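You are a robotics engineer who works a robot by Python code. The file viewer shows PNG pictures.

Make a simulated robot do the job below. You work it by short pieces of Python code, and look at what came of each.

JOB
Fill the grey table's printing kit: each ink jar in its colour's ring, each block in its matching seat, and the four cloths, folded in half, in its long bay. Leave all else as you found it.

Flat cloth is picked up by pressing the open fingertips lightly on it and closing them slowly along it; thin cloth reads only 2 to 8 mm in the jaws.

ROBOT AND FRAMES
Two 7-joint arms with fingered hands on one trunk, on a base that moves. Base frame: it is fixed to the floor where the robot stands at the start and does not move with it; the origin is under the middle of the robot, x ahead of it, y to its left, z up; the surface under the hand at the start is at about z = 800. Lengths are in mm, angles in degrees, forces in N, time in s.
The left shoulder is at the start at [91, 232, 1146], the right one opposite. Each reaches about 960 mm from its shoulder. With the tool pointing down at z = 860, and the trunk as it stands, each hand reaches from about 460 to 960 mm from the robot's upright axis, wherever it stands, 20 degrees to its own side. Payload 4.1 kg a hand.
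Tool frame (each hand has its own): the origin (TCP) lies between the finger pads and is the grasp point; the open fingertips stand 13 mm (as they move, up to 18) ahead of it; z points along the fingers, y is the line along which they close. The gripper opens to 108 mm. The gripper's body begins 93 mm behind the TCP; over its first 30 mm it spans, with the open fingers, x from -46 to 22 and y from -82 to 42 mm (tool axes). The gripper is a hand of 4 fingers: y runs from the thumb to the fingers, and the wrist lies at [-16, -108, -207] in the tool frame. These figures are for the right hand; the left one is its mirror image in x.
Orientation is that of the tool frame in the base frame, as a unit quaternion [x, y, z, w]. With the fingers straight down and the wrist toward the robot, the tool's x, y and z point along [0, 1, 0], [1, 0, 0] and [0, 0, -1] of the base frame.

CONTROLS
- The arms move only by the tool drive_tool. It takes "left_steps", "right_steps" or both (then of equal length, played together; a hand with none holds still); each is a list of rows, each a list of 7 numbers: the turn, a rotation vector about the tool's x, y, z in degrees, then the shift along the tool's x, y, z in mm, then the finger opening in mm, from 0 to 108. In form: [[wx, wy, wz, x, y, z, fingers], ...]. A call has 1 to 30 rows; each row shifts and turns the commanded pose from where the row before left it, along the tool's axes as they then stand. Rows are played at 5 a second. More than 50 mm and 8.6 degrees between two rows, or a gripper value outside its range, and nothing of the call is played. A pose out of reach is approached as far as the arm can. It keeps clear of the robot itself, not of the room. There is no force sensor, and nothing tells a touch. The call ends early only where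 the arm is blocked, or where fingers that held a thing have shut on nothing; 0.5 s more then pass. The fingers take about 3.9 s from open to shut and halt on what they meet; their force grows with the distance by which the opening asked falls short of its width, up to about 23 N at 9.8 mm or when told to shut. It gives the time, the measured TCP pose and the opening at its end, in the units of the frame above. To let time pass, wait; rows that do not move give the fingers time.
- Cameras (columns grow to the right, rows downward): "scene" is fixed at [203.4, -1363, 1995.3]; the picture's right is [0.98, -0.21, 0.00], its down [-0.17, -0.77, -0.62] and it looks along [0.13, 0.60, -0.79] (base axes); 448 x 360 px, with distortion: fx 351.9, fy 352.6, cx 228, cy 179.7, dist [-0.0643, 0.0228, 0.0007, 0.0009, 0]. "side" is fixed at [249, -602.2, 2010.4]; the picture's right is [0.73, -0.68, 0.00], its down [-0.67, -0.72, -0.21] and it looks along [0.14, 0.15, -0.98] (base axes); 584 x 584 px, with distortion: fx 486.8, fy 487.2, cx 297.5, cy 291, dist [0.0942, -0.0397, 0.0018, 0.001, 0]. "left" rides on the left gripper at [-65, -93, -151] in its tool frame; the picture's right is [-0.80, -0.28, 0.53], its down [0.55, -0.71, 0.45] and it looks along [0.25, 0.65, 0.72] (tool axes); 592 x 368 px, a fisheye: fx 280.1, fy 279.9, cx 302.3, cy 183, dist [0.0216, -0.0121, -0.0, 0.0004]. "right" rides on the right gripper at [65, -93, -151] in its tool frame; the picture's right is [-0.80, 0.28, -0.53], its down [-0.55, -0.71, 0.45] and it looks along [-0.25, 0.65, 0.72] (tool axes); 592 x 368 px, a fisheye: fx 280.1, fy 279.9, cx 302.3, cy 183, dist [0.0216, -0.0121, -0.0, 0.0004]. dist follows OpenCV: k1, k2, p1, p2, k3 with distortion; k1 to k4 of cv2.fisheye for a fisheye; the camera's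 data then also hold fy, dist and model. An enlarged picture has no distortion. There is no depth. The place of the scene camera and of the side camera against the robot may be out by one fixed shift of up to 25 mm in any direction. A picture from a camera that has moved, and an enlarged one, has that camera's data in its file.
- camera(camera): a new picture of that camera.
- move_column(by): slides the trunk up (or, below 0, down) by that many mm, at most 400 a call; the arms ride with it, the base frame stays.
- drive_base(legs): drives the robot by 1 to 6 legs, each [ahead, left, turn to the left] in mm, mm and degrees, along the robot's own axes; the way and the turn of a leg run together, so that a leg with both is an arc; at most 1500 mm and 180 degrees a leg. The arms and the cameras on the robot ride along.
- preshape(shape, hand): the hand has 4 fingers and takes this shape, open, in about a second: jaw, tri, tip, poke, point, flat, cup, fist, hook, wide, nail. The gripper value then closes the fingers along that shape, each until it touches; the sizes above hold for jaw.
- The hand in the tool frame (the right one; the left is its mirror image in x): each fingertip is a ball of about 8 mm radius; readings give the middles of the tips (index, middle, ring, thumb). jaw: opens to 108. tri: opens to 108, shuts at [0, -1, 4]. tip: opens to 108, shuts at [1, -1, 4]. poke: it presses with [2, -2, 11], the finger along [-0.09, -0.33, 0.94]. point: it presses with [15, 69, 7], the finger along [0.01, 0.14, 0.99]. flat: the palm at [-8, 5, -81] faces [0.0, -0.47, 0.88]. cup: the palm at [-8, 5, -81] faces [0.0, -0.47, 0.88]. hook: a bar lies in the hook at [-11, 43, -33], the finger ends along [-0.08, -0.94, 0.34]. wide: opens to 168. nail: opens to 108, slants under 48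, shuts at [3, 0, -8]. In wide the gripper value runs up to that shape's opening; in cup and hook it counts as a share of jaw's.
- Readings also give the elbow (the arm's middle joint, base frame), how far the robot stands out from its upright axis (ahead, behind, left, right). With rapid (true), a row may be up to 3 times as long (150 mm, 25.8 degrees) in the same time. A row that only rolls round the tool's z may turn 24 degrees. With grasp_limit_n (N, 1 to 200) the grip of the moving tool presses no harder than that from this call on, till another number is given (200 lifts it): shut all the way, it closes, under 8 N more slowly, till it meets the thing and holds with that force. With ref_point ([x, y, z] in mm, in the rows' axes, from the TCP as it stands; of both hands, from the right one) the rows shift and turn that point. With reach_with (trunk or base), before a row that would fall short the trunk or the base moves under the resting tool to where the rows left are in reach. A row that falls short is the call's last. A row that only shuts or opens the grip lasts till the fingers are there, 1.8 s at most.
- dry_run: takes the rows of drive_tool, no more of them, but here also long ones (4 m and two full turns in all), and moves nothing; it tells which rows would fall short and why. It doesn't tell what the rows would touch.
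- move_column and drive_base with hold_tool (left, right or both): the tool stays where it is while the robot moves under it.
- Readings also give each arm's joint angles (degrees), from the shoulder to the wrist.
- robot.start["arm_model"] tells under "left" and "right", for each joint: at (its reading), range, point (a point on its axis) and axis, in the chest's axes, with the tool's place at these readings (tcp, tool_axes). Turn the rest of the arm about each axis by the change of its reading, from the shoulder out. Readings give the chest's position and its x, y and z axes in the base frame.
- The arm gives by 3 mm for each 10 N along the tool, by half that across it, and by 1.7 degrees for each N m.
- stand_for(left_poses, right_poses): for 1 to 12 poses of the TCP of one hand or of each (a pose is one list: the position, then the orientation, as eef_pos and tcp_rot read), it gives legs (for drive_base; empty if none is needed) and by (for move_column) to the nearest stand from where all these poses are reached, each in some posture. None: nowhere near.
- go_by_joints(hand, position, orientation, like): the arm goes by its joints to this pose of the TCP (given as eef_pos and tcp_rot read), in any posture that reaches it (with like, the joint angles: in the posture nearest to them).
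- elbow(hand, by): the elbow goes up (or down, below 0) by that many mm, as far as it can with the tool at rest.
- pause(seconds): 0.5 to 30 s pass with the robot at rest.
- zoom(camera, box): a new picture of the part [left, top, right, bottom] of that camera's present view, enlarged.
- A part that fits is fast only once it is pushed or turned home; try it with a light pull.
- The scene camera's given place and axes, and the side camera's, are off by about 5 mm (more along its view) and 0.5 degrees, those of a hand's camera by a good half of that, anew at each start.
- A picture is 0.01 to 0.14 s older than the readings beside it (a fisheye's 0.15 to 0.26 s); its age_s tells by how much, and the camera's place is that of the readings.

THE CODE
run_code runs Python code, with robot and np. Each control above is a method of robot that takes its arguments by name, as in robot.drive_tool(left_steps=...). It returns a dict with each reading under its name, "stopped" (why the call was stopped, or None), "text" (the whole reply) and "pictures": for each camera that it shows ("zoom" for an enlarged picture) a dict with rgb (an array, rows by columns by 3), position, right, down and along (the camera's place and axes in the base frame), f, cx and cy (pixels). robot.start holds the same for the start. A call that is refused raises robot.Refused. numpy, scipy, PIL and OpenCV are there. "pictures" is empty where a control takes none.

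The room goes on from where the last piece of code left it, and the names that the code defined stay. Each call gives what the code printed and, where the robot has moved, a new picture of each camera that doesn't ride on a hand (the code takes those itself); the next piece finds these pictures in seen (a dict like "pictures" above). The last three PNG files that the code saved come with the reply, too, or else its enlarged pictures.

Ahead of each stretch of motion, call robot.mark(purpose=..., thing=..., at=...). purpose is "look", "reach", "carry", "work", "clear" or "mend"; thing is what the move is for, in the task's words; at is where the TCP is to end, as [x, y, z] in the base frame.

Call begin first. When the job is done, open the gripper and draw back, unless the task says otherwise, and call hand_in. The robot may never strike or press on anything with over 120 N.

Request:
begin()

```text
The code runs in /workdir/runs/start0.
t: 0.0
left_eef_pos: [600.2, -111.3, 960.0]
left_tcp_rot: [0.707, 0.707, -0.001, -0.001]
left_opening: 107.7
left_shape: jaw
left_fingertips: [[-9.6, 60.8, 3.9], [9.7, 61.7, 3.9], [28.4, 61.8, 0.1], [6.8, -60.9, 1.5]]
left_joint angles: [99.1, 25.5, -77.0, 88.8, -115.9, 83.5, -94.0]
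left_elbow: [469.0, 236.0, 1218.0]
right_eef_pos: [435.6, -515.2, 991.3]
right_tcp_rot: [0.707, 0.707, 0.001, -0.001]
right_opening: 108.0
right_shape: jaw
right_fingertips: [[8.3, 61.1, 3.8], [-9.5, 61.9, 4.3], [-27.6, 62.1, -0.2], [-6.2, -60.7, 1.7]]
right_joint angles: [17.3, 137.2, -54.1, 120.1, -28.7, 12.9, 147.9]
right_elbow: [44.0, -518.0, 1385.0]
trunk travel left (down, up): [-629.0, 311.0]
robot x, y, heading: [-2.1, -1.8, -0.1]
stands out: [680.0, 290.0, 320.0, 640.0]
chest position: [3.7, -2.5, 1121.8]
chest axes: [[1.0, 0.0, -0.0033], [0.0, 1.0, 0.0022], [0.0033, -0.0022, 1.0]]
at 0 s; pictures: scene, side
```

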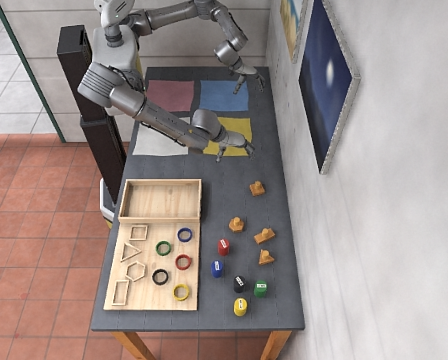

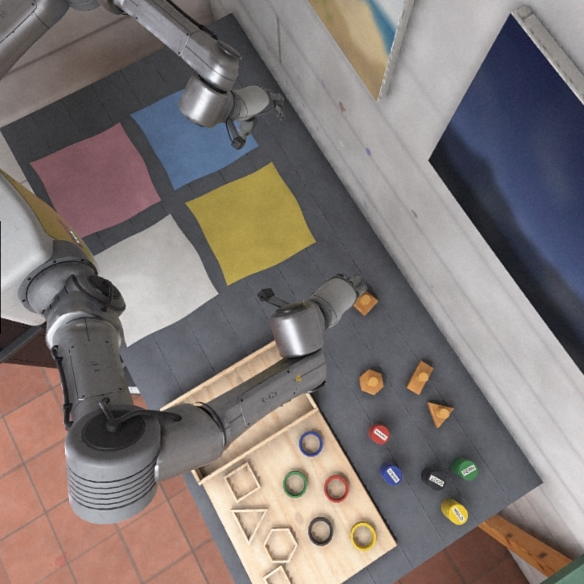

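```python
import json, os
from PIL import Image
print({k:(v if k not in('pictures','text') else '') for k,v in robot.start.items()})
for c,p in robot.start['pictures'].items():
    print(c,{k:v for k,v in p.items() if k!='rgb'})
def save(p,name):
    Image.fromarray(np.asarray(p['rgb']).astype(np.uint8)).save(name)
z1=robot.zoom(camera='scene',box=[90,165,300,335])
p=z1['pictures']['zoom'];print({k:v for k,v in p.items() if k!='rgb'},p['rgb'].shape)
save(p,'z1.png')
z2=robot.zoom(camera='side',box=[180,380,400,584])
p=z2['pictures']['zoom'];print({k:v for k,v in p.items() if k!='rgb'},p['rgb'].shape)
save(p,'z2.png')
z3=robot.zoom(camera='side',box=[300,270,560,530])
p=z3['pictures']['zoom'];print({k:v for k,v in p.items() if k!='rgb'},p['rgb'].shape)
save(p,'z3.png')
```

```text
{'stopped': None, 'text': '', 't': 0.0, 'left_eef_pos': [600.2, -111.3, 960.0], 'left_tcp_rot': [0.707, 0.707, -0.001, -0.001], 'left_opening': 107.7, 'left_shape': 'jaw', 'left_fingertips': [[-9.6, 60.8, 3.9], [9.7, 61.7, 3.9], [28.4, 61.8, 0.1], [6.8, -60.9, 1.5]], 'left_joint angles': [99.1, 25.5, -77.0, 88.8, -115.9, 83.5, -94.0], 'left_elbow': [469.0, 236.0, 1218.0], 'right_eef_pos': [435.6, -515.2, 991.3], 'right_tcp_rot': [0.707, 0.707, 0.001, -0.001], 'right_opening': 108.0, 'right_shape': 'jaw', 'right_fingertips': [[8.3, 61.1, 3.8], [-9.5, 61.9, 4.3], [-27.6, 62.1, -0.2], [-6.2, -60.7, 1.7]], 'right_joint angles': [17.3, 137.2, -54.1, 120.1, -28.7, 12.9, 147.9], 'right_elbow': [44.0, -518.0, 1385.0], 'trunk travel left (down, up)': [-629.0, 311.0], 'robot x, y, heading': [-2.1, -1.8, -0.1], 'stands out': [680.0, 290.0, 320.0, 640.0], 'chest position': [3.7, -2.5, 1121.8], 'chest axes': [[1.0, 0.0, -0.0033], [0.0, 1.0, 0.0022], [0.0033, -0.0022, 1.0]], 'pictures': '', 'arm_model': {'left':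 {'at': [99.06, 25.5, -76.98, 88.83, -115.91, 83.46, -93.98], 'range': [[-66.0, 170.0], [-23.0, 147.0], [-147.0, 147.0], [2.0, 144.0], [-164.0, 164.0], [-115.0, 115.0], [-172.0, 172.0]], 'point': [[66.3, 168.1, 0.2], [87.7, 234.3, 24.1], [199.9, 244.9, 46.5], [464.9, 238.4, 97.1], [508.7, 137.2, 98.6], [484.7, -90.0, 49.2], [518.0, -90.2, 5.4]], 'axis': [[0.001, -0.956, -0.2934], [-0.1606, -0.2898, 0.9435], [-0.9765, -0.0924, -0.1946], [0.1888, 0.0676, -0.9797], [-0.1236, 0.9913, 0.0446], [0.7938, 0.0718, 0.604], [-0.6057, 0.0035, 0.7957]], 'slides': [False, False, False, False, False, False, False], 'tcp': [593.9, -107.1, -157.2], 'tool_axes': [[0.0003, 1.0, -0.0042], [1.0, -0.0003, 0.0049], [0.0049, -0.0042, -1.0]]}, 'right': {'at': [17.27, 137.25, -54.08, 120.08, -28.66, 12.87, 147.9], 'range': [[-66.0, 170.0], [-23.0, 147.0], [-147.0, 147.0], [2.0, 144.0], [-164.0, 164.0], [-115.0, 115.0], [-172.0, 172.0]], 'point': [[66.3, -163.2, 0.9], [72.8, -236.5, 2.0], [55.4, -315.1, 84.0], [39.2, -515.2, 264.2], [125.6, -555.0, 208.4], [319.6, -526.6, 81.1], [352.9, -526.7, 37.4]], 'axis': [[-0.001, -0.9547, 0.2976], [-0.954, -0.0883, -0.2865], [-0.151, -0.684, 0.7137], [0.6206, 0.4964, 0.607], [0.7415, -0.1197, -0.6602], [0.4222, 0.8479, 0.3205], [0.6067, -0.0017, -0.7949]], 'slides': [False, False, False, False, False, False, False], 'tcp': [429.1, -510.9, -125.2], 'tool_axes': [[-0.0002, 1.0, -0.0023], [1.0, 0.0002, 0.0061], [0.0061, -0.0023, -1.0]]}}}
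scene {'position': array([  203.4, -1363. ,  1995.3]), 'right': array([ 0.9774, -0.2112,  0.    ]), 'down': array([-0.1664, -0.77  , -0.616 ]), 'along': array([ 0.1301,  0.6021, -0.7877]), 'f': 351.9, 'cx': 228.0, 'cy': 179.7, 'fy': 352.6, 'dist': array([-0.0643,  0.0228,  0.0007,  0.0009,  0.    ]), 'model': 'radial', 'age_s': 0.113}
right {'position': array([ 342.2, -450.6, 1141.8]), 'right': array([ 0.2827, -0.7994,  0.5301]), 'down': array([-0.7066, -0.5473, -0.4486]), 'along': array([ 0.6487, -0.2478, -0.7195]), 'f': 280.1, 'cx': 302.3, 'cy': 183.0, 'fy': 279.9, 'dist': array([ 0.0216, -0.0121, -0.    ,  0.0004]), 'model': 'fisheye', 'age_s': 0.202}
left {'position': array([ 507.1, -176.9, 1111.5]), 'right': array([-0.2852, -0.7971, -0.5323]), 'down': array([-0.7058,  0.5505, -0.446 ]), 'along': array([ 0.6485,  0.2485, -0.7196]), 'f': 280.1, 'cx': 302.3, 'cy': 183.0, 'fy': 279.9, 'dist': array([ 0.0216, -0.0121, -0.    ,  0.0004]), 'model': 'fisheye', 'age_s': 0.226}
side {'position': array([ 249. , -602.2, 2010.4]), 'right': array([ 0.7319, -0.6814,  0.    ]), 'down': array([-0.6668, -0.7162, -0.206 ]), 'along': array([ 0.1404,  0.1508, -0.9786]), 'f': 486.8, 'cx': 297.5, 'cy': 291.0, 'fy': 487.2, 'dist': array([ 0.0942, -0.0397,  0.0018,  0.001 ,  0.    ]), 'model': 'radial', 'age_s': 0.14}
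{'position': array([  203.4, -1363. ,  1995.3]), 'right': array([ 0.9774, -0.2112,  0.    ]), 'down': array([-0.1664, -0.77  , -0.616 ]), 'along': array([ 0.1301,  0.6021, -0.7877]), 'f': 729.0, 'cx': 294.5, 'cy': 30.7, 'age_s': 0.113} (358, 448, 3)
{'position': array([ 249. , -602.2, 2010.4]), 'right': array([ 0.7319, -0.6814,  0.    ]), 'down': array([-0.6668, -0.7162, -0.206 ]), 'along': array([ 0.1404,  0.1508, -0.9786]), 'f': 1302.8, 'cx': 311.8, 'cy': -191.1, 'age_s': 0.14} (584, 584, 3)
{'position': array([ 249. , -602.2, 2010.4]), 'right': array([ 0.7319, -0.6814,  0.    ]), 'down': array([-0.6668, -0.7162, -0.206 ]), 'along': array([ 0.1404,  0.1508, -0.9786]), 'f': 1116.3, 'cx': -4.5, 'cy': 48.0, 'age_s': 0.14} (584, 584, 3)
at 0 s; pictures: z1.png, z2.png, z3.png
```

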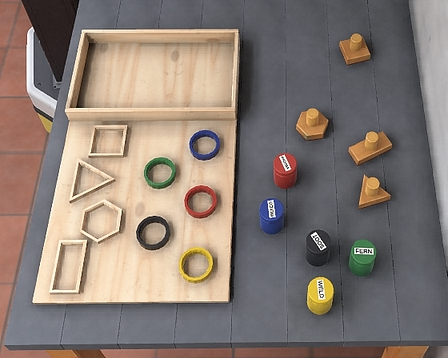

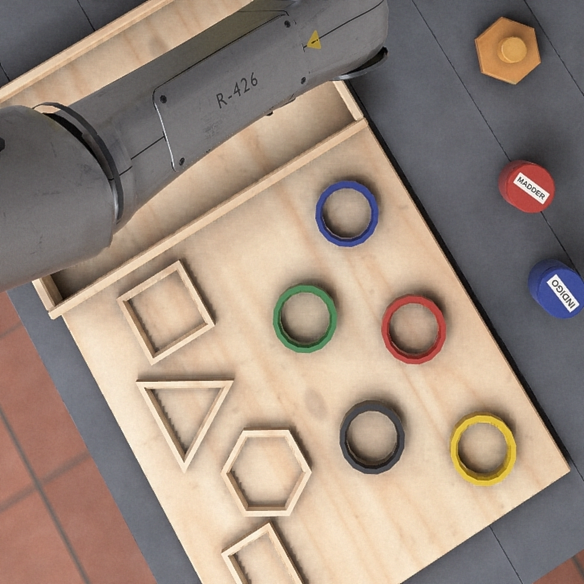

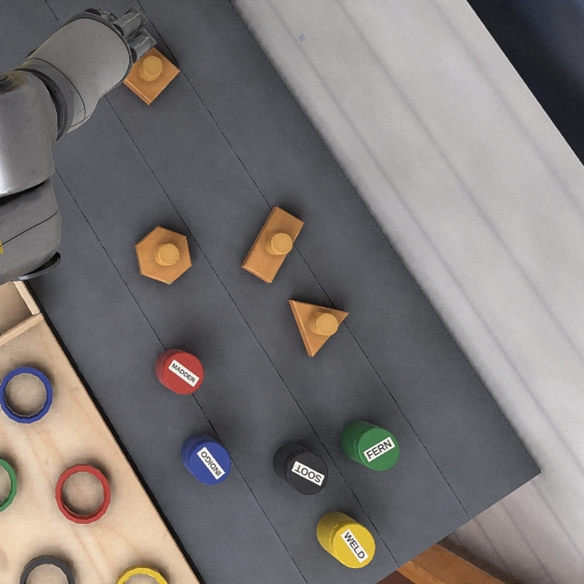

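```python
import cv2
from scipy.spatial.transform import Rotation as Rot
np.set_printoptions(precision=1,suppress=True,linewidth=160)
def proj(p,P):
    P=np.asarray(P,float); sh=P.shape[:-1]
    d=P.reshape(-1,3)-p['position']
    X=d@p['right'];Y=d@p['down'];Z=d@p['along']
    f=p['f'];fy=p.get('fy',f)
    m=p.get('model')
    if m=='fisheye':
        r=np.hypot(X,Y);th=np.arctan2(r,Z);k=p['dist']
        td=th*(1+k[0]*th**2+k[1]*th**4+k[2]*th**6+k[3]*th**8)
        x=X/np.maximum(r,1e-9)*td;y=Y/np.maximum(r,1e-9)*td
    else:
        x=X/Z;y=Y/Z
        if m=='radial':
            k1,k2,p1,p2,k3=p['dist'];r2=x*x+y*y;g=1+k1*r2+k2*r2**2+k3*r2**3
            x,y=x*g+2*p1*x*y+p2*(r2+2*x*x),y*g+p1*(r2+2*y*y)+2*p2*x*y
        x=np.where(Z>0,x,1e3)
    return np.stack([f*x+p['cx'],fy*y+p['cy']],-1).reshape(sh+(2,))
def ray(p,uv):
    uv=np.asarray(uv,float).reshape(-1,2)
    f=p['f'];fy=p.get('fy',f)
    x=(uv[:,0]-p['cx'])/f;y=(uv[:,1]-p['cy'])/fy
    m=p.get('model')
    if m=='fisheye':
        td=np.hypot(x,y);th=td.copy();k=p['dist']
        for i in range(20): th=td/(1+k[0]*th**2+k[1]*th**4+k[2]*th**6+k[3]*th**8)
        s=np.sin(th)/np.maximum(td,1e-9);v=np.stack([x*s,y*s,np.cos(th)],-1)
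    else:
        if m=='radial':
            k1,k2,p1,p2,k3=p['dist'];x0,y0=x.copy(),y.copy()
            for i in range(20):
                r2=x*x+y*y;g=1+k1*r2+k2*r2**2+k3*r2**3
                x=(x0-2*p1*x*y-p2*(r2+2*x*x))/g;y=(y0-p1*(r2+2*y*y)-2*p2*x*y)/g
        v=np.stack([x,y,np.ones_like(x)],-1)
    M=np.array([p['right'],p['down'],p['along']])
    d=v@np.linalg.inv(M).T
    return d/np.linalg.norm(d,axis=1,keepdims=True)
def onz(p,uv,z):
    d=ray(p,uv);t=(z-p['position'][2])/d[:,2]
    return p['position']+d*t[:,None]
def tri(obs):
    A=np.zeros((3,3));b=np.zeros(3)
    for p,uv in obs:
        d=ray(p,uv)[0];M=np.eye(3)-np.outer(d,d);A+=M;b+=M@p['position']
    X=np.linalg.solve(A,b)
    res=[np.linalg.norm(np.cross(X-p['position'],ray(p,uv)[0])) for p,uv in obs]
    return X,np.array(res)
def ortho(ps,x0,x1,y0,y1,z,s):
    # image: right=+x, up=+y
    if isinstance(ps,dict): ps=[ps]
    xs=x0+np.arange(int((x1-x0)*s))/s;ys=y1-np.arange(int((y1-y0)*s))/s
    G=np.stack(list(np.meshgrid(xs,ys))+[np.full((len(ys),len(xs)),z)],-1)
    out=np.zeros(G.shape[:2]+(3,),np.uint8)
    for p in ps:
        uv=proj(p,G).astype(np.float32);im=np.asarray(p['rgb']).astype(np.uint8)
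        h,w=im.shape[:2]
        m=(uv[...,0]>=1)&(uv[...,0]<w-2)&(uv[...,1]>=1)&(uv[...,1]<h-2)
        r=cv2.remap(im,uv[...,0],uv[...,1],cv2.INTER_CUBIC)
        out[m]=r[m]
    return out
def grid(im,x0,x1,y0,y1,s,step=50,col=(0,255,255)):
    im=im.copy();o=im.copy()
    for x in np.arange(np.ceil(x0/step)*step,x1,step):
        u=int(round((x-x0)*s));cv2.line(o,(u,0),(u,im.shape[0]),col,1)
    for y in np.arange(np.ceil(y0/step)*step,y1,step):
        v=int(round((y1-y)*s));cv2.line(o,(0,v),(im.shape[1],v),col,1)
    im=cv2.addWeighted(im,.7,o,.3,0)
    for x in np.arange(np.ceil(x0/step)*step,x1,step):
        cv2.putText(im,str(int(x)),(int((x-x0)*s)+2,12),0,.4,col,1)
    for y in np.arange(np.ceil(y0/step)*step,y1,step):
        cv2.putText(im,str(int(y)),(2,int((y1-y)*s)-2),0,.4,col,1)
    return im
def sv(im,name): Image.fromarray(im).save(name)
def zoom(cam,box): return robot.zoom(camera=cam,box=[int(b) for b in box])['pictures']['zoom']
SIDE0=[zoom('side',[x,y,x+140,y+140]) for x in range(0,445,111) for y in range(0,445,111)]
SCENE0=[zoom('scene',[x,y,x+90,y+72]) for x in range(85,240,70) for y in range(60,290,55)]
B=(100,850,-1250,250)
a=grid(ortho(SIDE0,*B,800,.8),*B,.8,100);b=grid(ortho(SCENE0,*B,800,.8),*B,.8,100)
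sv(np.hstack([a,b]),'o.png')
save(robot.start['pictures']['left'],'l.png');save(robot.start['pictures']['right'],'r.png')
```

```text
at 0 s; pictures: o.png, l.png, r.png
```

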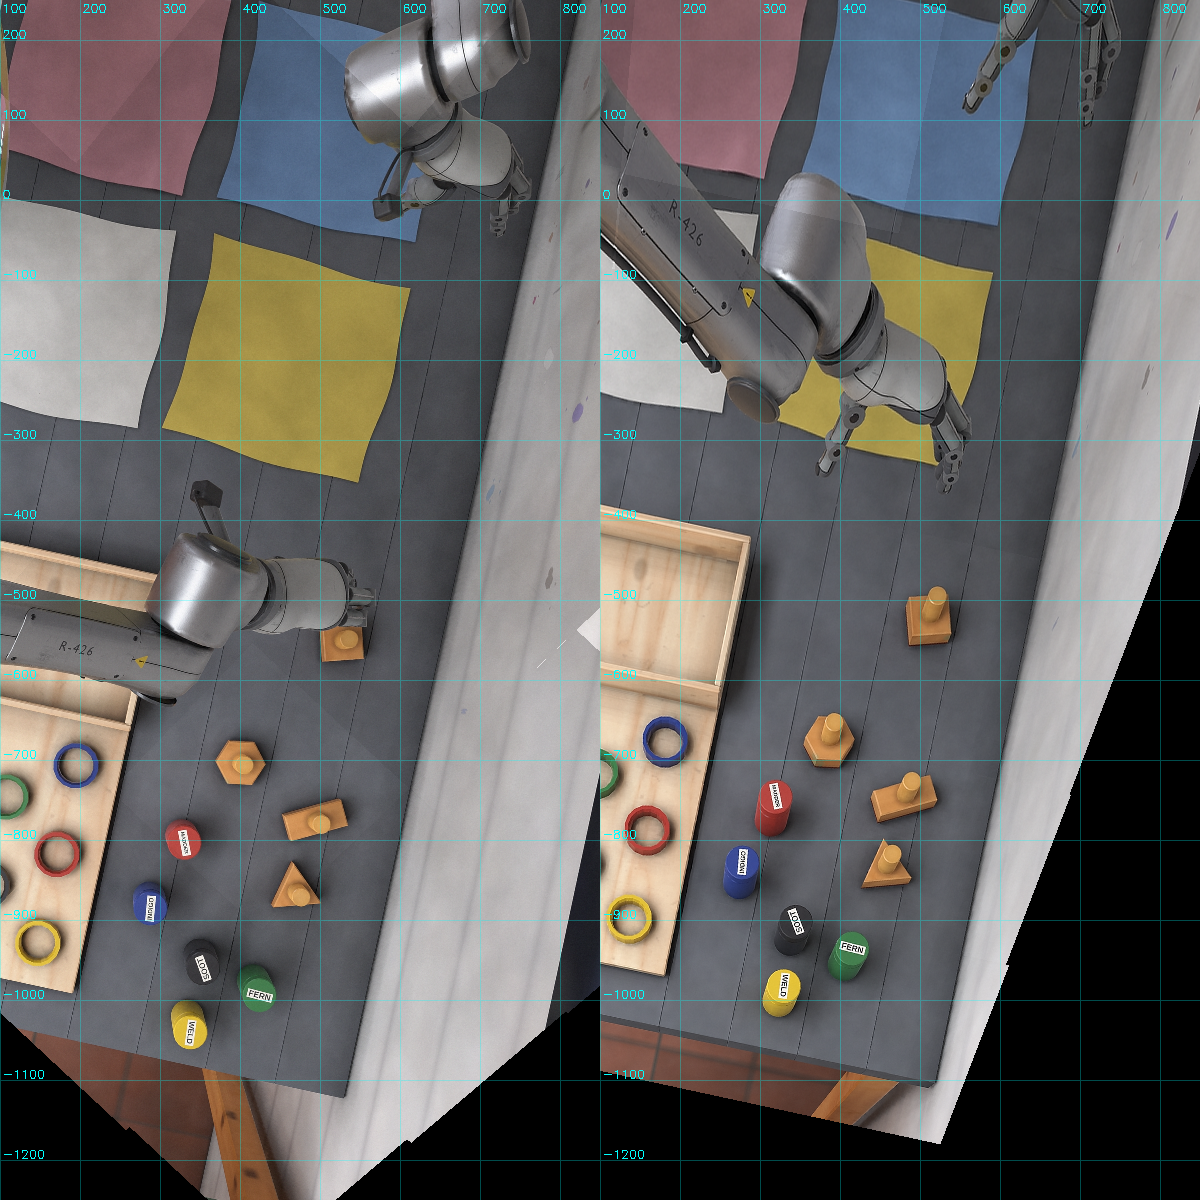

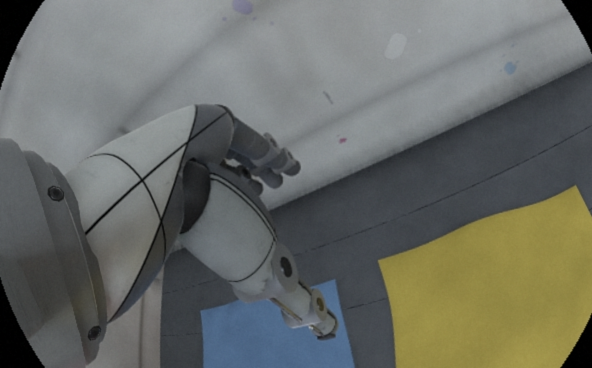

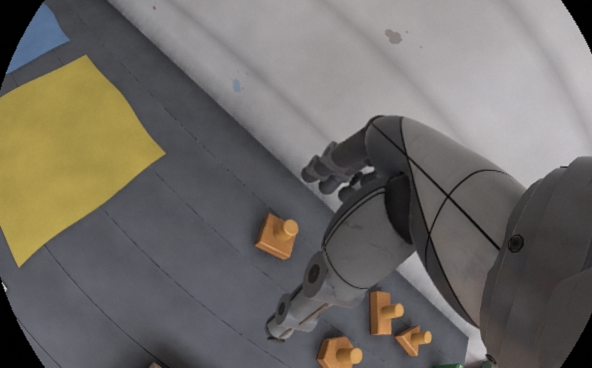

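```python
B=(-350,850,-1200,500)
a=grid(ortho([robot.start['pictures']['side']]+SIDE0,*B,800,.6),*B,.6,100);b=grid(ortho([robot.start['pictures']['scene']]+SCENE0,*B,800,.6),*B,.6,100)
sv(np.hstack([a,b]),'o.png')
p=zoom('scene',[40,0,290,240]);sv(cv2.resize(p['rgb'],None,fx=2,fy=2,interpolation=cv2.INTER_CUBIC),'a.png')
p=zoom('side',[0,0,330,400]);sv(cv2.resize(p['rgb'],None,fx=1.5,fy=1.5,interpolation=cv2.INTER_CUBIC),'b.png')
```

```text
at 0 s; pictures: o.png, a.png, b.png
```

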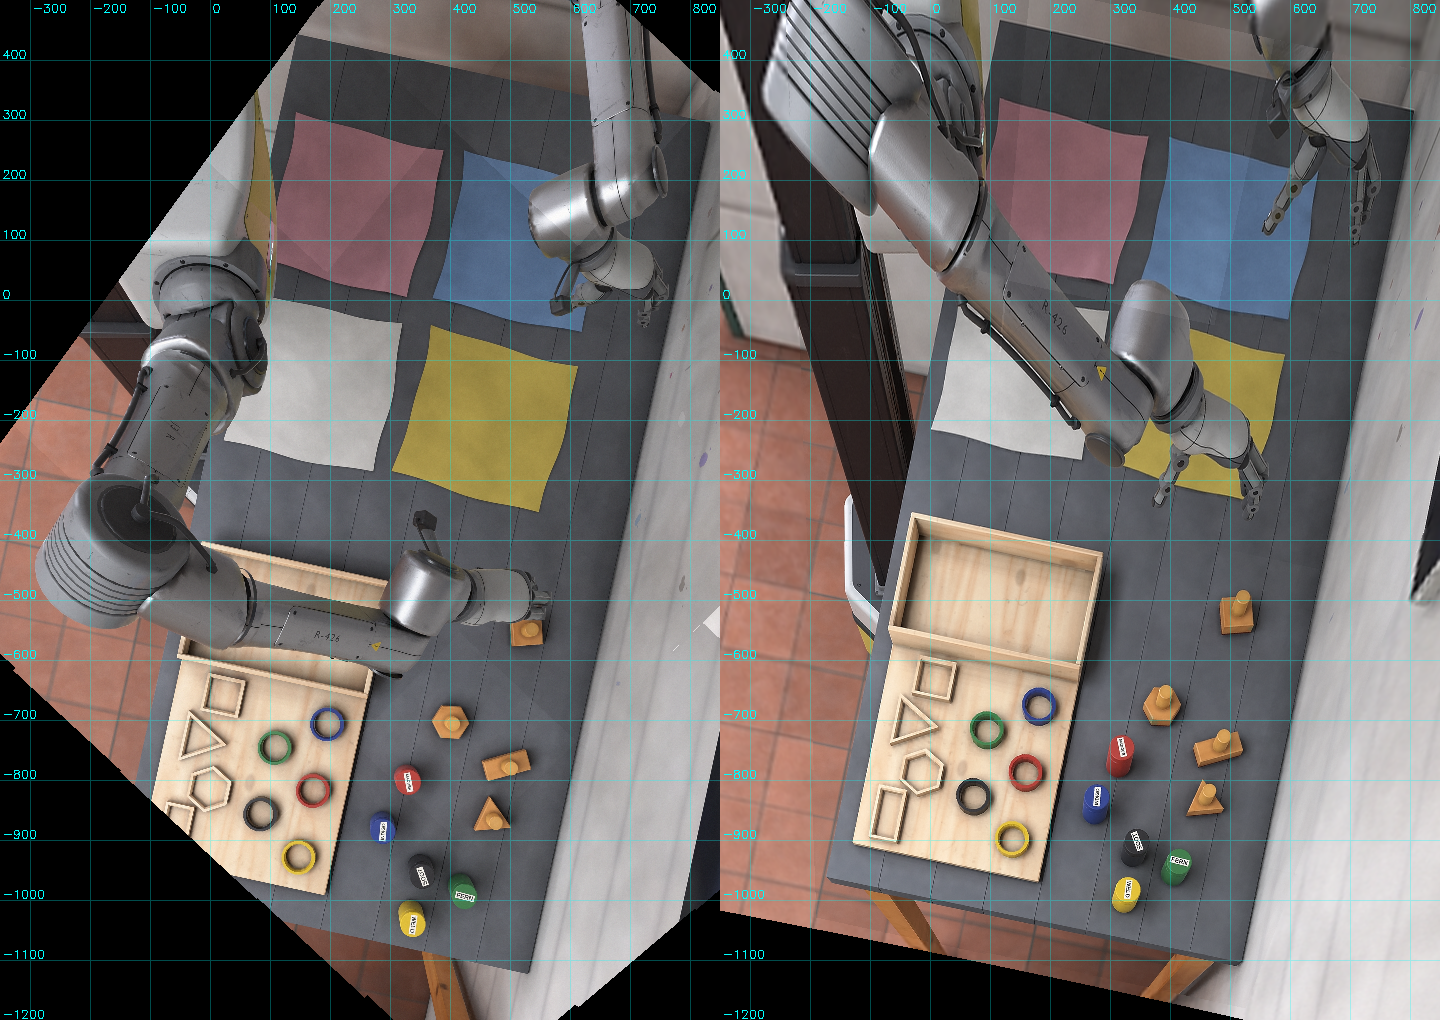

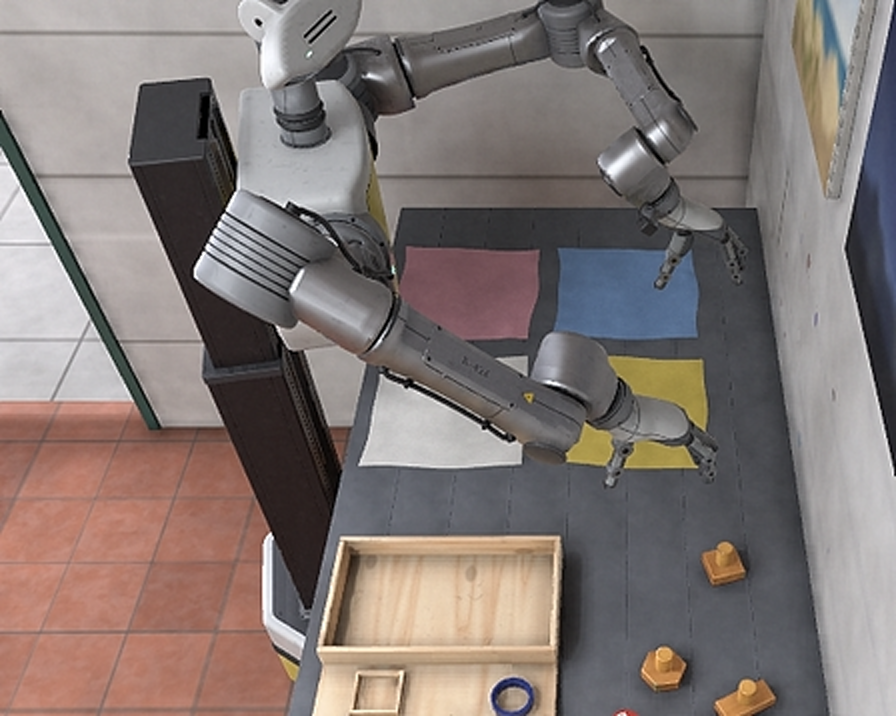

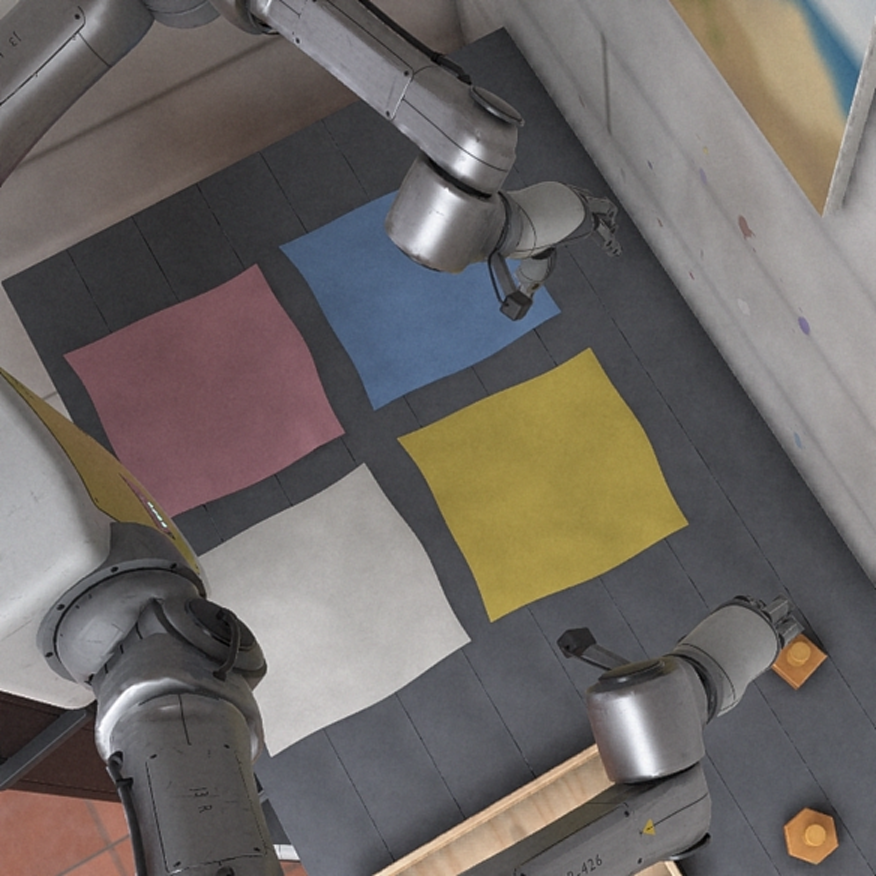

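```python
S0=robot.start
def pose(r,h): 
    return np.array(r[h+'_eef_pos'],float),Rot.from_quat(r[h+'_tcp_rot'])
def tips(r,h):
    p,R=pose(r,h);return p+R.apply(np.array(r[h+'_fingertips']))
def zat(cam,P,half=None,base=None):
    b=base if base is not None else S0['pictures'][cam]
    uv=proj(b,np.array(P,float));H,W=b['rgb'].shape[:2]
    hw=half if half else W/12;hh=hw*H/W
    u=np.clip(uv[0],hw,W-hw);v=np.clip(uv[1],hh,H-hh)
    return zoom(cam,[round(u-hw),round(v-hh),round(u+hw),round(v+hh)])
def show(p,pts=None,k=1.5,col=(255,0,0),rad=None,ticks=True):
    im=cv2.resize(np.asarray(p['rgb']).astype(np.uint8),None,fx=k,fy=k,interpolation=cv2.INTER_CUBIC)
    if pts is not None:
        for P in np.asarray(pts,float).reshape(-1,3):
            uv=(proj(p,P)+.5)*k-.5
            r=2 if rad is None else rad*p['f']*k/((P-p['position'])@p['along'])
            cv2.circle(im,(int(uv[0]*16),int(uv[1]*16)),int(r*16),col,1,cv2.LINE_AA,4)
    if ticks:
        for u in range(0,p['rgb'].shape[1],50):
            cv2.line(im,(int((u+.5)*k),0),(int((u+.5)*k),8),(0,255,255),1);cv2.putText(im,str(u),(int(u*k)+2,18),0,.35,(0,255,255),1)
        for v in range(0,p['rgb'].shape[0],50):
            cv2.line(im,(0,int((v+.5)*k)),(8,int((v+.5)*k)),(0,255,255),1);cv2.putText(im,str(v),(10,int(v*k)+4),0,.35,(0,255,255),1)
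    return im
def hs(*ims):
    h=max(i.shape[0] for i in ims)
    return np.hstack([np.pad(i,((0,h-i.shape[0]),(0,0),(0,0))) for i in ims])
def vs(*ims):
    w=max(i.shape[1] for i in ims)
    return np.vstack([np.pad(i,((0,0),(0,w-i.shape[1]),(0,0))) for i in ims])
ZH={}
for cam in('scene','side'):
    for h in('left','right'):
        ZH[cam,h]=zat(cam,tips(S0,h)[[1,3]].mean(0))
sv(hs(*[show(ZH['scene',h],tips(S0,h),2,rad=8) for h in('left','right')]),'a.png')
sv(hs(*[show(ZH['side',h],tips(S0,h),1.5,rad=8) for h in('left','right')]),'b.png')
ZH['left']=zoom('left',[200,110,420,350]);ZH['right']=zoom('right',[200,110,420,350])
for h in('left','right'):print({k:v for k,v in ZH[h].items() if k!='rgb'},ZH[h]['rgb'].shape)
sv(hs(*[show(ZH[h],tips(S0,h),1.5,rad=8) for h in('left','right')]),'c.png')
```

```text
{'position': array([ 507.1, -176.9, 1111.5]), 'right': array([-0.3, -0.8, -0.5]), 'down': array([-0.7,  0.6, -0.4]), 'along': array([ 0.6,  0.2, -0.7]), 'f': 588.8, 'cx': 273.8, 'cy': 166.3, 'age_s': 0.226} (592, 592, 3)
{'position': array([ 342.2, -450.6, 1141.8]), 'right': array([ 0.3, -0.8,  0.5]), 'down': array([-0.7, -0.5, -0.4]), 'along': array([ 0.6, -0.2, -0.7]), 'f': 588.8, 'cx': 273.8, 'cy': 166.3, 'age_s': 0.202} (592, 592, 3)
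at 0 s; pictures: a.png, b.png, c.png
```

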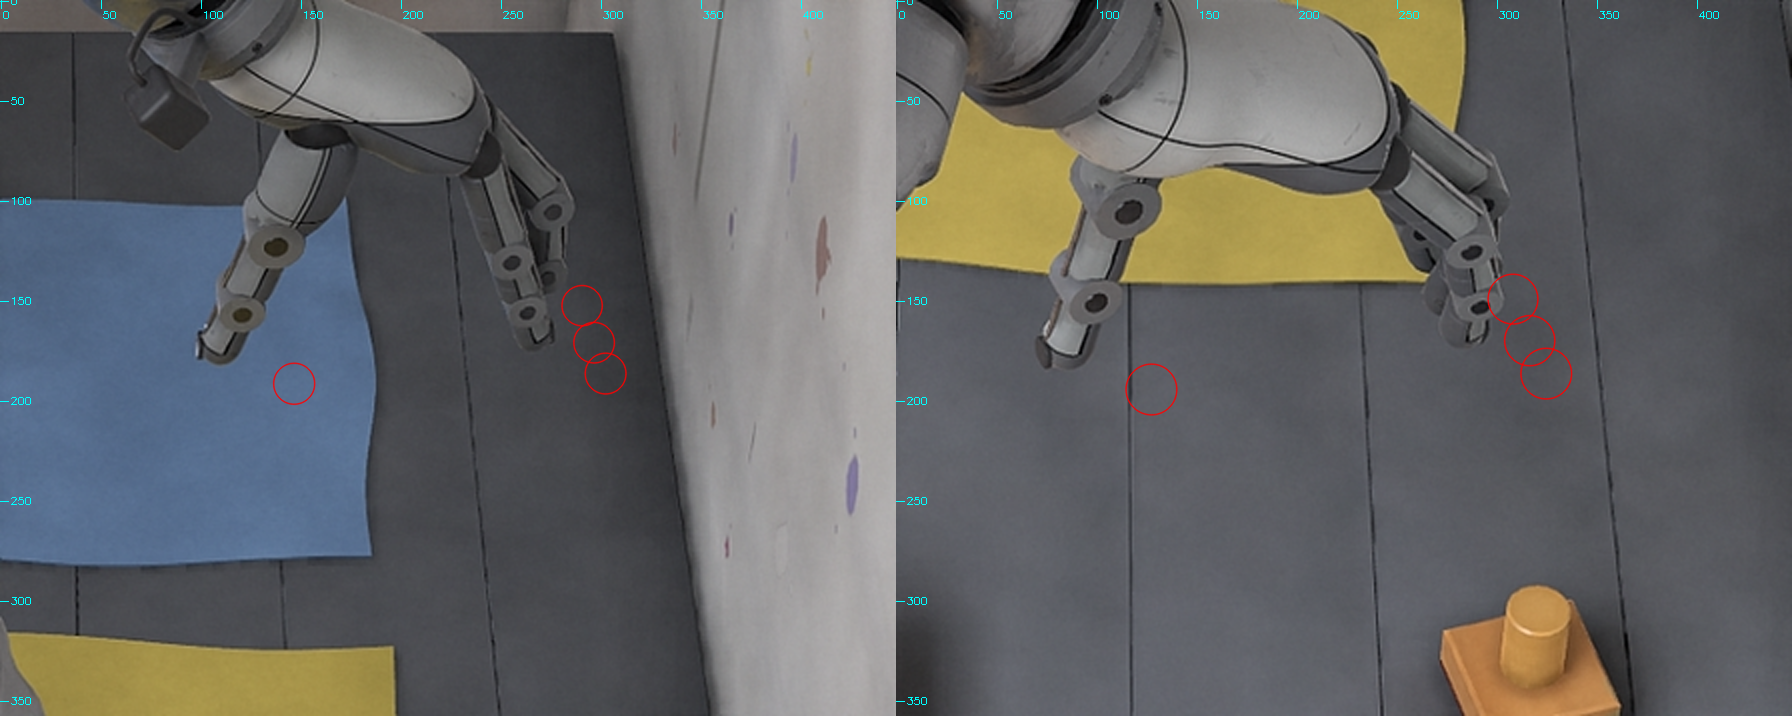

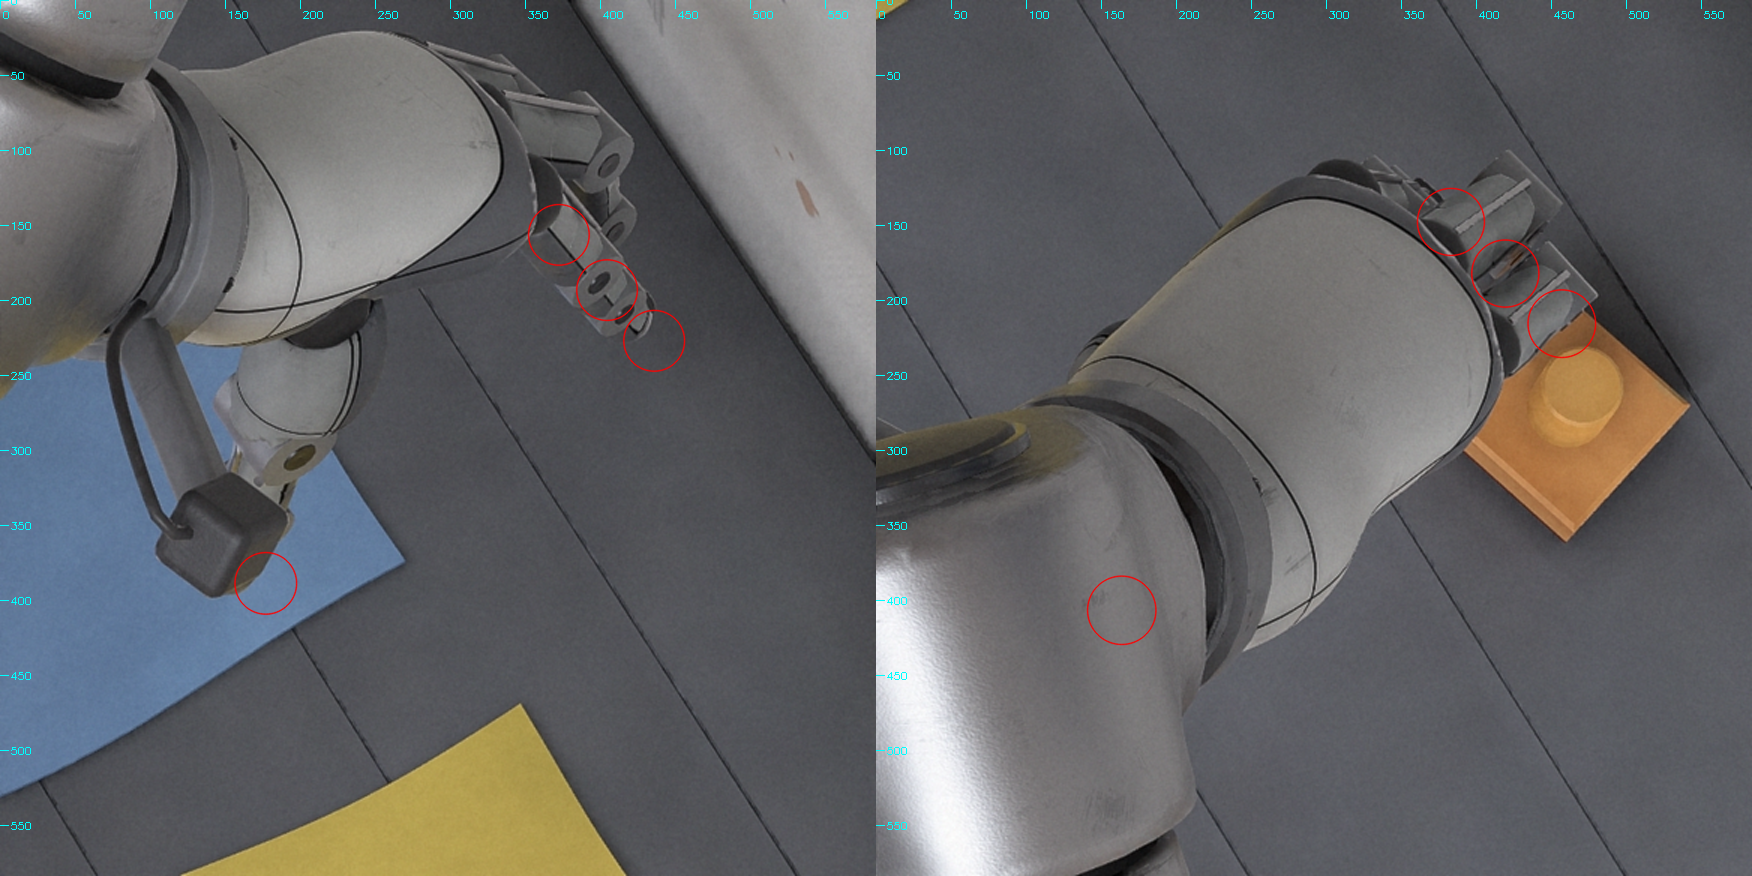

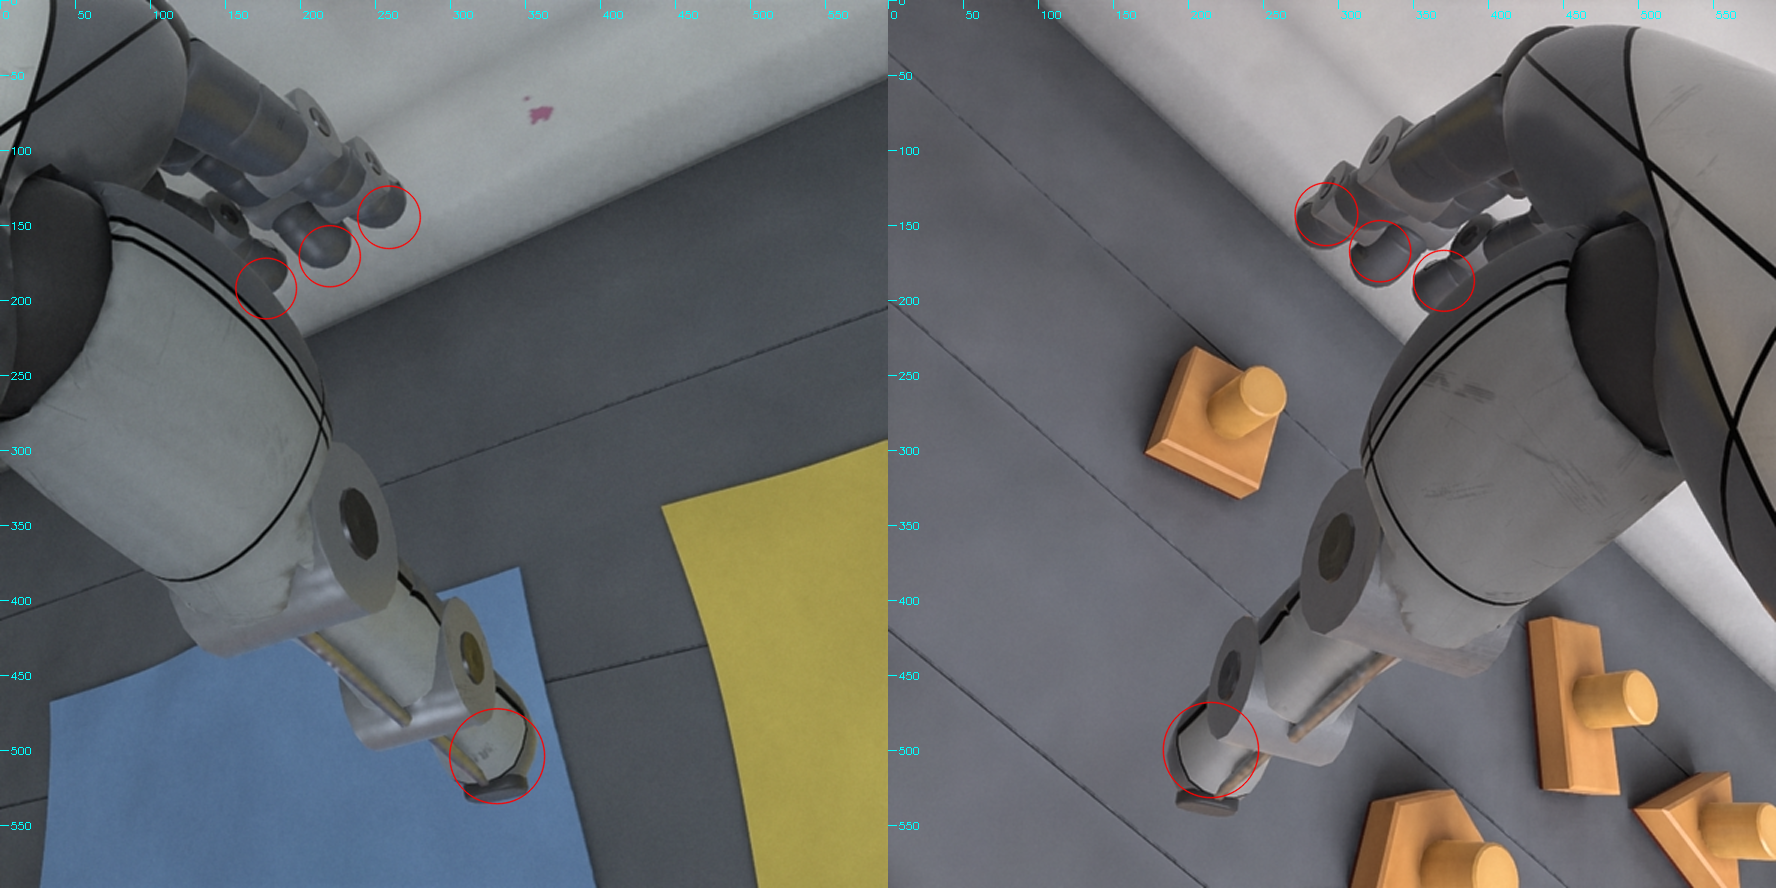

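```python
HL0=[S0['pictures']['left']]+[zoom('left',[x,y,x+130,y+130]) for x in range(160,470,100) for y in (130,238)]
HR0=[S0['pictures']['right']]+[zoom('right',[x,y,x+130,y+130]) for x in range(0,400,90) for y in (0,90,170,238)]
def best(ps,P,m=20):
    b=None
    for p in ps:
        uv=proj(p,np.array(P,float));h,w=p['rgb'].shape[:2]
        d=min(uv[0],uv[1],w-uv[0],h-uv[1])
        if d>3:
            sc=p['f']*min(1,d/(m*p['f']/np.linalg.norm(P-p['position'])))**2+d*1e-2
            if b is None or sc>b[0]: b=(sc,p)
    return None if b is None else b[1]
def corner(p,xy,z=800,R=22,s=5):
    B=(xy[0]-R,xy[0]+R,xy[1]-R,xy[1]+R)
    im=ortho(p,*B,z,s);g=cv2.GaussianBlur(im,(0,0),2).astype(np.float32)
    ok=cv2.erode((im.sum(2)>0).astype(np.uint8),np.ones((11,11)))>0
    f=g[ok].reshape(-1,3)
    _,lab,cen=cv2.kmeans(f,2,None,(3,20,.1),3,cv2.KMEANS_PP_CENTERS)
    k=np.argmax(cen.sum(1));d=cen[k]-cen[1-k]
    v=((g-cen[1-k])@d)/(d@d);mk=((v>.5)&ok).astype(np.uint8)
    cs=max(cv2.findContours(mk,cv2.RETR_EXTERNAL,cv2.CHAIN_APPROX_NONE)[0],key=cv2.contourArea)[:,0].astype(float)
    n=len(cs);L=6*s
    a=np.roll(cs,L,0)-cs;b=np.roll(cs,-L,0)-cs
    c=(a*b).sum(1)/np.linalg.norm(a,axis=1)/np.linalg.norm(b,axis=1)
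    inner=cv2.erode(np.pad(ok,1).astype(np.uint8),np.ones((9,9)))[1:-1,1:-1][cs[:,1].astype(int),cs[:,0].astype(int)]>0
    i=np.argmax(np.where(inner,c,-2))
    ls=[]
    for sg in(1,-1):
        q=cs[(i+sg*np.arange(2*s,9*s))%n];m=q.mean(0);u=np.linalg.svd(q-m)[2][1]
        if (u@(m-cs.mean(0)))<0:u=-u
        ls.append((u,u@m+.5))
    X=np.linalg.solve(np.array([l[0] for l in ls]),[l[1] for l in ls])
    cv2.circle(im,(int(X[0]*16),int(X[1]*16)),48,(255,0,0),1,cv2.LINE_AA,4)
    return np.array([B[0]+X[0]/s,B[3]-X[1]/s,z]),im
CO={'y_nl':(367,-42),'y_fl':(612,-111),'y_fr':(547,-351),'y_nr':(304,-284),'b_nr':(372,4),'b_fr':(620,-51),'b_nl':(423,248),'b_fl':(668,200),
    'p_fr':(327,6),'p_fl':(388,250),'p_nl':(143,312),'w_fl':(320,-39),'w_fr':(272,-285),'w_nr':(23,-233)}
VIS={'side':[k for k in CO if k!='b_fl'],'scene':['y_fl','b_fr','b_nl','b_fl','p_fr','p_fl','p_nl','w_fl','w_fr','w_nr'],'left':['y_fl','y_fr','b_fr','b_fl'],'right':['y_fl','y_fr','y_nr','b_fr']}
SETS={'side':SIDE0,'scene':SCENE0,'left':HL0,'right':HR0}
OFF={'side':(0,0),'scene':(-23,21),'left':(12,5),'right':(12,5)}
OBS=[];rows=[]
for cam in VIS:
    ims=[]
    for k in VIS[cam]:
        xy=np.array(CO[k])+OFF[cam]
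        p=best(SETS[cam],np.r_[xy,800.])
        try:
            X,im=corner(p,xy,R=22 if cam in('side','scene') else 30,s=4)
            OBS.append((cam,k,ray(p,proj(p,X))[0]));print(cam,k,X)
            im=cv2.resize(im,(130,130));cv2.putText(im,k,(2,12),0,.4,(255,255,255),1);ims.append(im)
        except Exception as e: print(cam,k,'fail',e)
    rows.append(hs(*ims))
sv(vs(*rows),'a.png')
```

```text
side y_nl [367.1 -40.8 800. ]
side y_fl [ 612.6 -109.8  800. ]
side y_fr [ 552.5 -328.9  800. ]
side y_nr [ 301.6 -284.   800. ]
side b_nr [370.1   4.1 800. ]
side b_fr [622.5 -28.9 800. ]
side b_nl [423. 250. 800.]
side p_fr [331.5  28.1 800. ]
side p_fl [388.4 250.2 800. ]
side p_nl [142.1 314.4 800. ]
side w_fl [319.7 -37.6 800. ]
side w_fr [ 274.4 -262.9  800. ]
side w_nr [  21.6 -233.   800. ]
scene y_fl [591.2 -89.3 800. ]
scene b_fr [599.9  -7.9 800. ]
scene b_nl [397.9 273.1 800. ]
scene b_fl [622.9 211.5 800. ]
scene p_fr [309.   49.1 800. ]
scene p_fl [363.3 273.2 800. ]
scene p_nl [115.3 338.1 800. ]
scene w_fl [297.6 -17.  800. ]
scene w_fr [ 255.3 -241.9  800. ]
scene w_nr [   0.5 -214.7  800. ]
left y_fl [ 620. -120.  800.]
left y_fr [ 567.3 -315.9  800. ]
left b_fr [656.6  85.2 800. ]
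left b_fl [679.4 188.6 800. ]
right y_fl [ 613.7 -126.5  800. ]
right y_fr [ 563.9 -315.9  800. ]
right y_nr [ 310.3 -299.   800. ]
right b_fr [630.2 -15.9 800. ]
at 0 s; pictures: a.png
```

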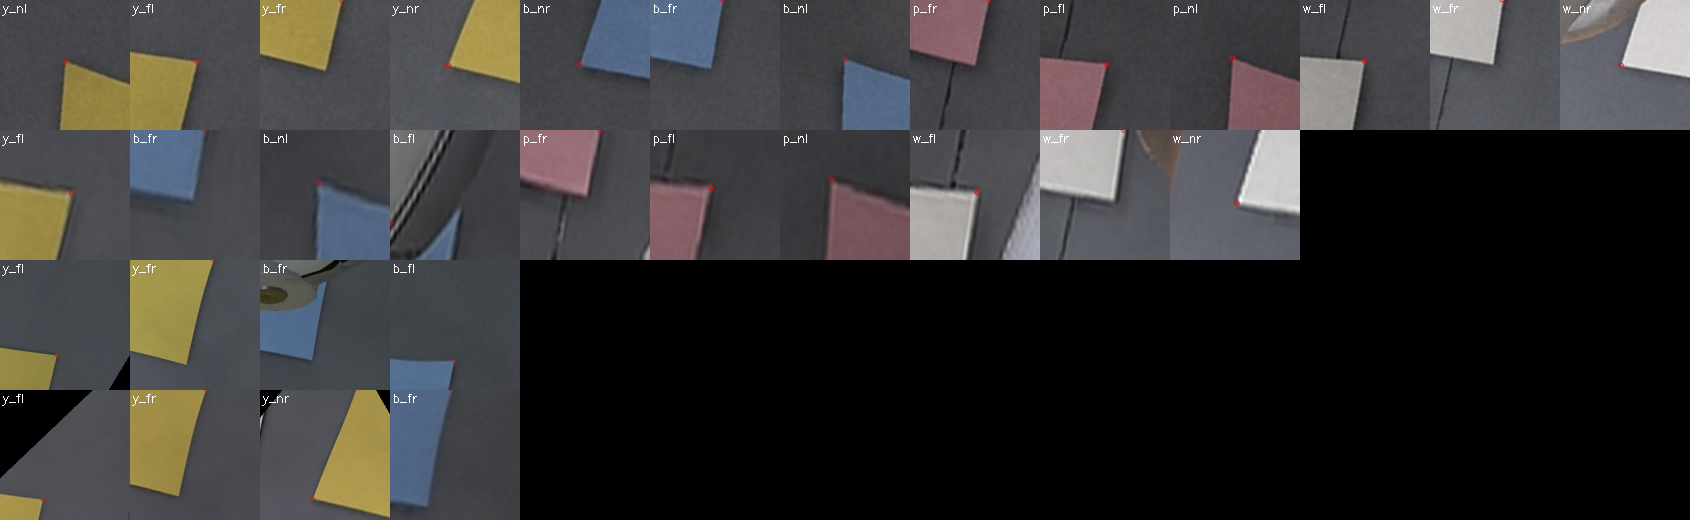

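```python
def corner(p,xy,z=800,R=22,s=5):
    B=(xy[0]-R,xy[0]+R,xy[1]-R,xy[1]+R)
    im=ortho(p,*B,z,s);g=cv2.GaussianBlur(im,(0,0),1.5).astype(np.float32)
    ok=cv2.erode((im.sum(2)>0).astype(np.uint8),np.ones((11,11)))>0
    f=g[ok].reshape(-1,3)
    _,lab,cen=cv2.kmeans(f,2,None,(3,20,.1),3,cv2.KMEANS_PP_CENTERS)
    k=np.argmax(cen.sum(1));d=cen[k]-cen[1-k]
    v=((g-cen[1-k])@d)/(d@d);mk=((v>.5)&ok).astype(np.uint8)
    cs=max(cv2.findContours(mk,cv2.RETR_EXTERNAL,cv2.CHAIN_APPROX_NONE)[0],key=cv2.contourArea)[:,0].astype(float)
    n=len(cs);L=5*s
    a=np.roll(cs,L,0)-cs;b=np.roll(cs,-L,0)-cs
    c=(a*b).sum(1)/np.linalg.norm(a,axis=1)/np.linalg.norm(b,axis=1)
    inner=np.linalg.norm(cs-R*s,axis=1)<R*s*.6
    i=np.argmax(np.where(inner,c,-2))
    ls=[]
    for sg in(1,-1):
        q=cs[(i+sg*np.arange(2*s,9*s))%n];m=q.mean(0);u=np.linalg.svd(q-m)[2][1]
        if (u@(m-cs[(i-sg*9*s)%n]))<0:u=-u
        ls.append((u,u@m+.5))
    X=np.linalg.solve(np.array([l[0] for l in ls]),[l[1] for l in ls])
    cv2.circle(im,(int(X[0]*16),int(X[1]*16)),48,(255,0,0),1,cv2.LINE_AA,4)
    return np.array([B[0]+X[0]/s,B[3]-X[1]/s,z]),im
VIS['scene'].remove('b_fl');OFF['left']=(8,-13);OFF['right']=(5,-16)
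OBS=[];rows=[]
for cam in VIS:
    ims=[]
    for k in VIS[cam]:
        xy=np.array(CO[k])+OFF[cam]
        p=best(SETS[cam],np.r_[xy,800.])
        X,im=corner(p,xy,R=16,s=5)
        OBS.append((cam,k,ray(p,proj(p,X))[0]));print(cam,k,X)
        im=cv2.resize(im,(130,130));cv2.putText(im,k,(2,12),0,.4,(255,255,255),1);ims.append(im)
    rows.append(hs(*ims))
sv(vs(*rows),'a.png')
B1=(230,600,-1080,-480)
sv(hs(grid(ortho(SIDE0,*B1,830,2),*B1,2,50),grid(ortho(SCENE0,*B1,830,2),*B1,2,50)),'b.png')
B2=(-140,310,-1010,-360)
sv(hs(grid(ortho(SIDE0,*B2,815,2),*B2,2,50),grid(ortho(SCENE0,*B2,815,2),*B2,2,50)),'c.png')
```

```text
side y_nl [367.2 -40.8 800. ]
side y_fl [ 612.7 -109.7  800. ]
side y_fr [ 547.1 -352.8  800. ]
side y_nr [ 301.6 -284.   800. ]
side b_nr [370.1   4.1 800. ]
side b_fr [618.5 -52.2 800. ]
side b_nl [422.8 250.1 800. ]
side p_fr [326.9   6.  800. ]
side p_fl [388.4 250.3 800. ]
side p_nl [142.1 314.4 800. ]
side w_fl [319.7 -37.6 800. ]
side w_fr [ 271.2 -284.7  800. ]
side w_nr [  21.6 -233.   800. ]
scene y_fl [591.2 -89.2 800. ]
scene b_fr [596.3 -31.7 800. ]
scene b_nl [397.7 273.2 800. ]
scene p_fr [304.6  26.8 800. ]
scene p_fl [363.4 273.3 800. ]
scene p_nl [115.3 338.3 800. ]
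scene w_fl [297.7 -17.2 800. ]
scene w_fr [ 251.9 -265.7  800. ]
scene w_nr [   0.4 -214.7  800. ]
left y_fl [ 620.1 -120.   800. ]
left y_fr [ 554.9 -364.2  800. ]
left b_fr [626. -62. 800.]
left b_fl [679.4 188.5 800. ]
right y_fl [ 613.6 -126.5  800. ]
right y_fr [ 551.3 -365.   800. ]
right y_nr [ 310.3 -299.   800. ]
right b_fr [619.  -70.2 800. ]
at 0 s; pictures: a.png, b.png, c.png
```

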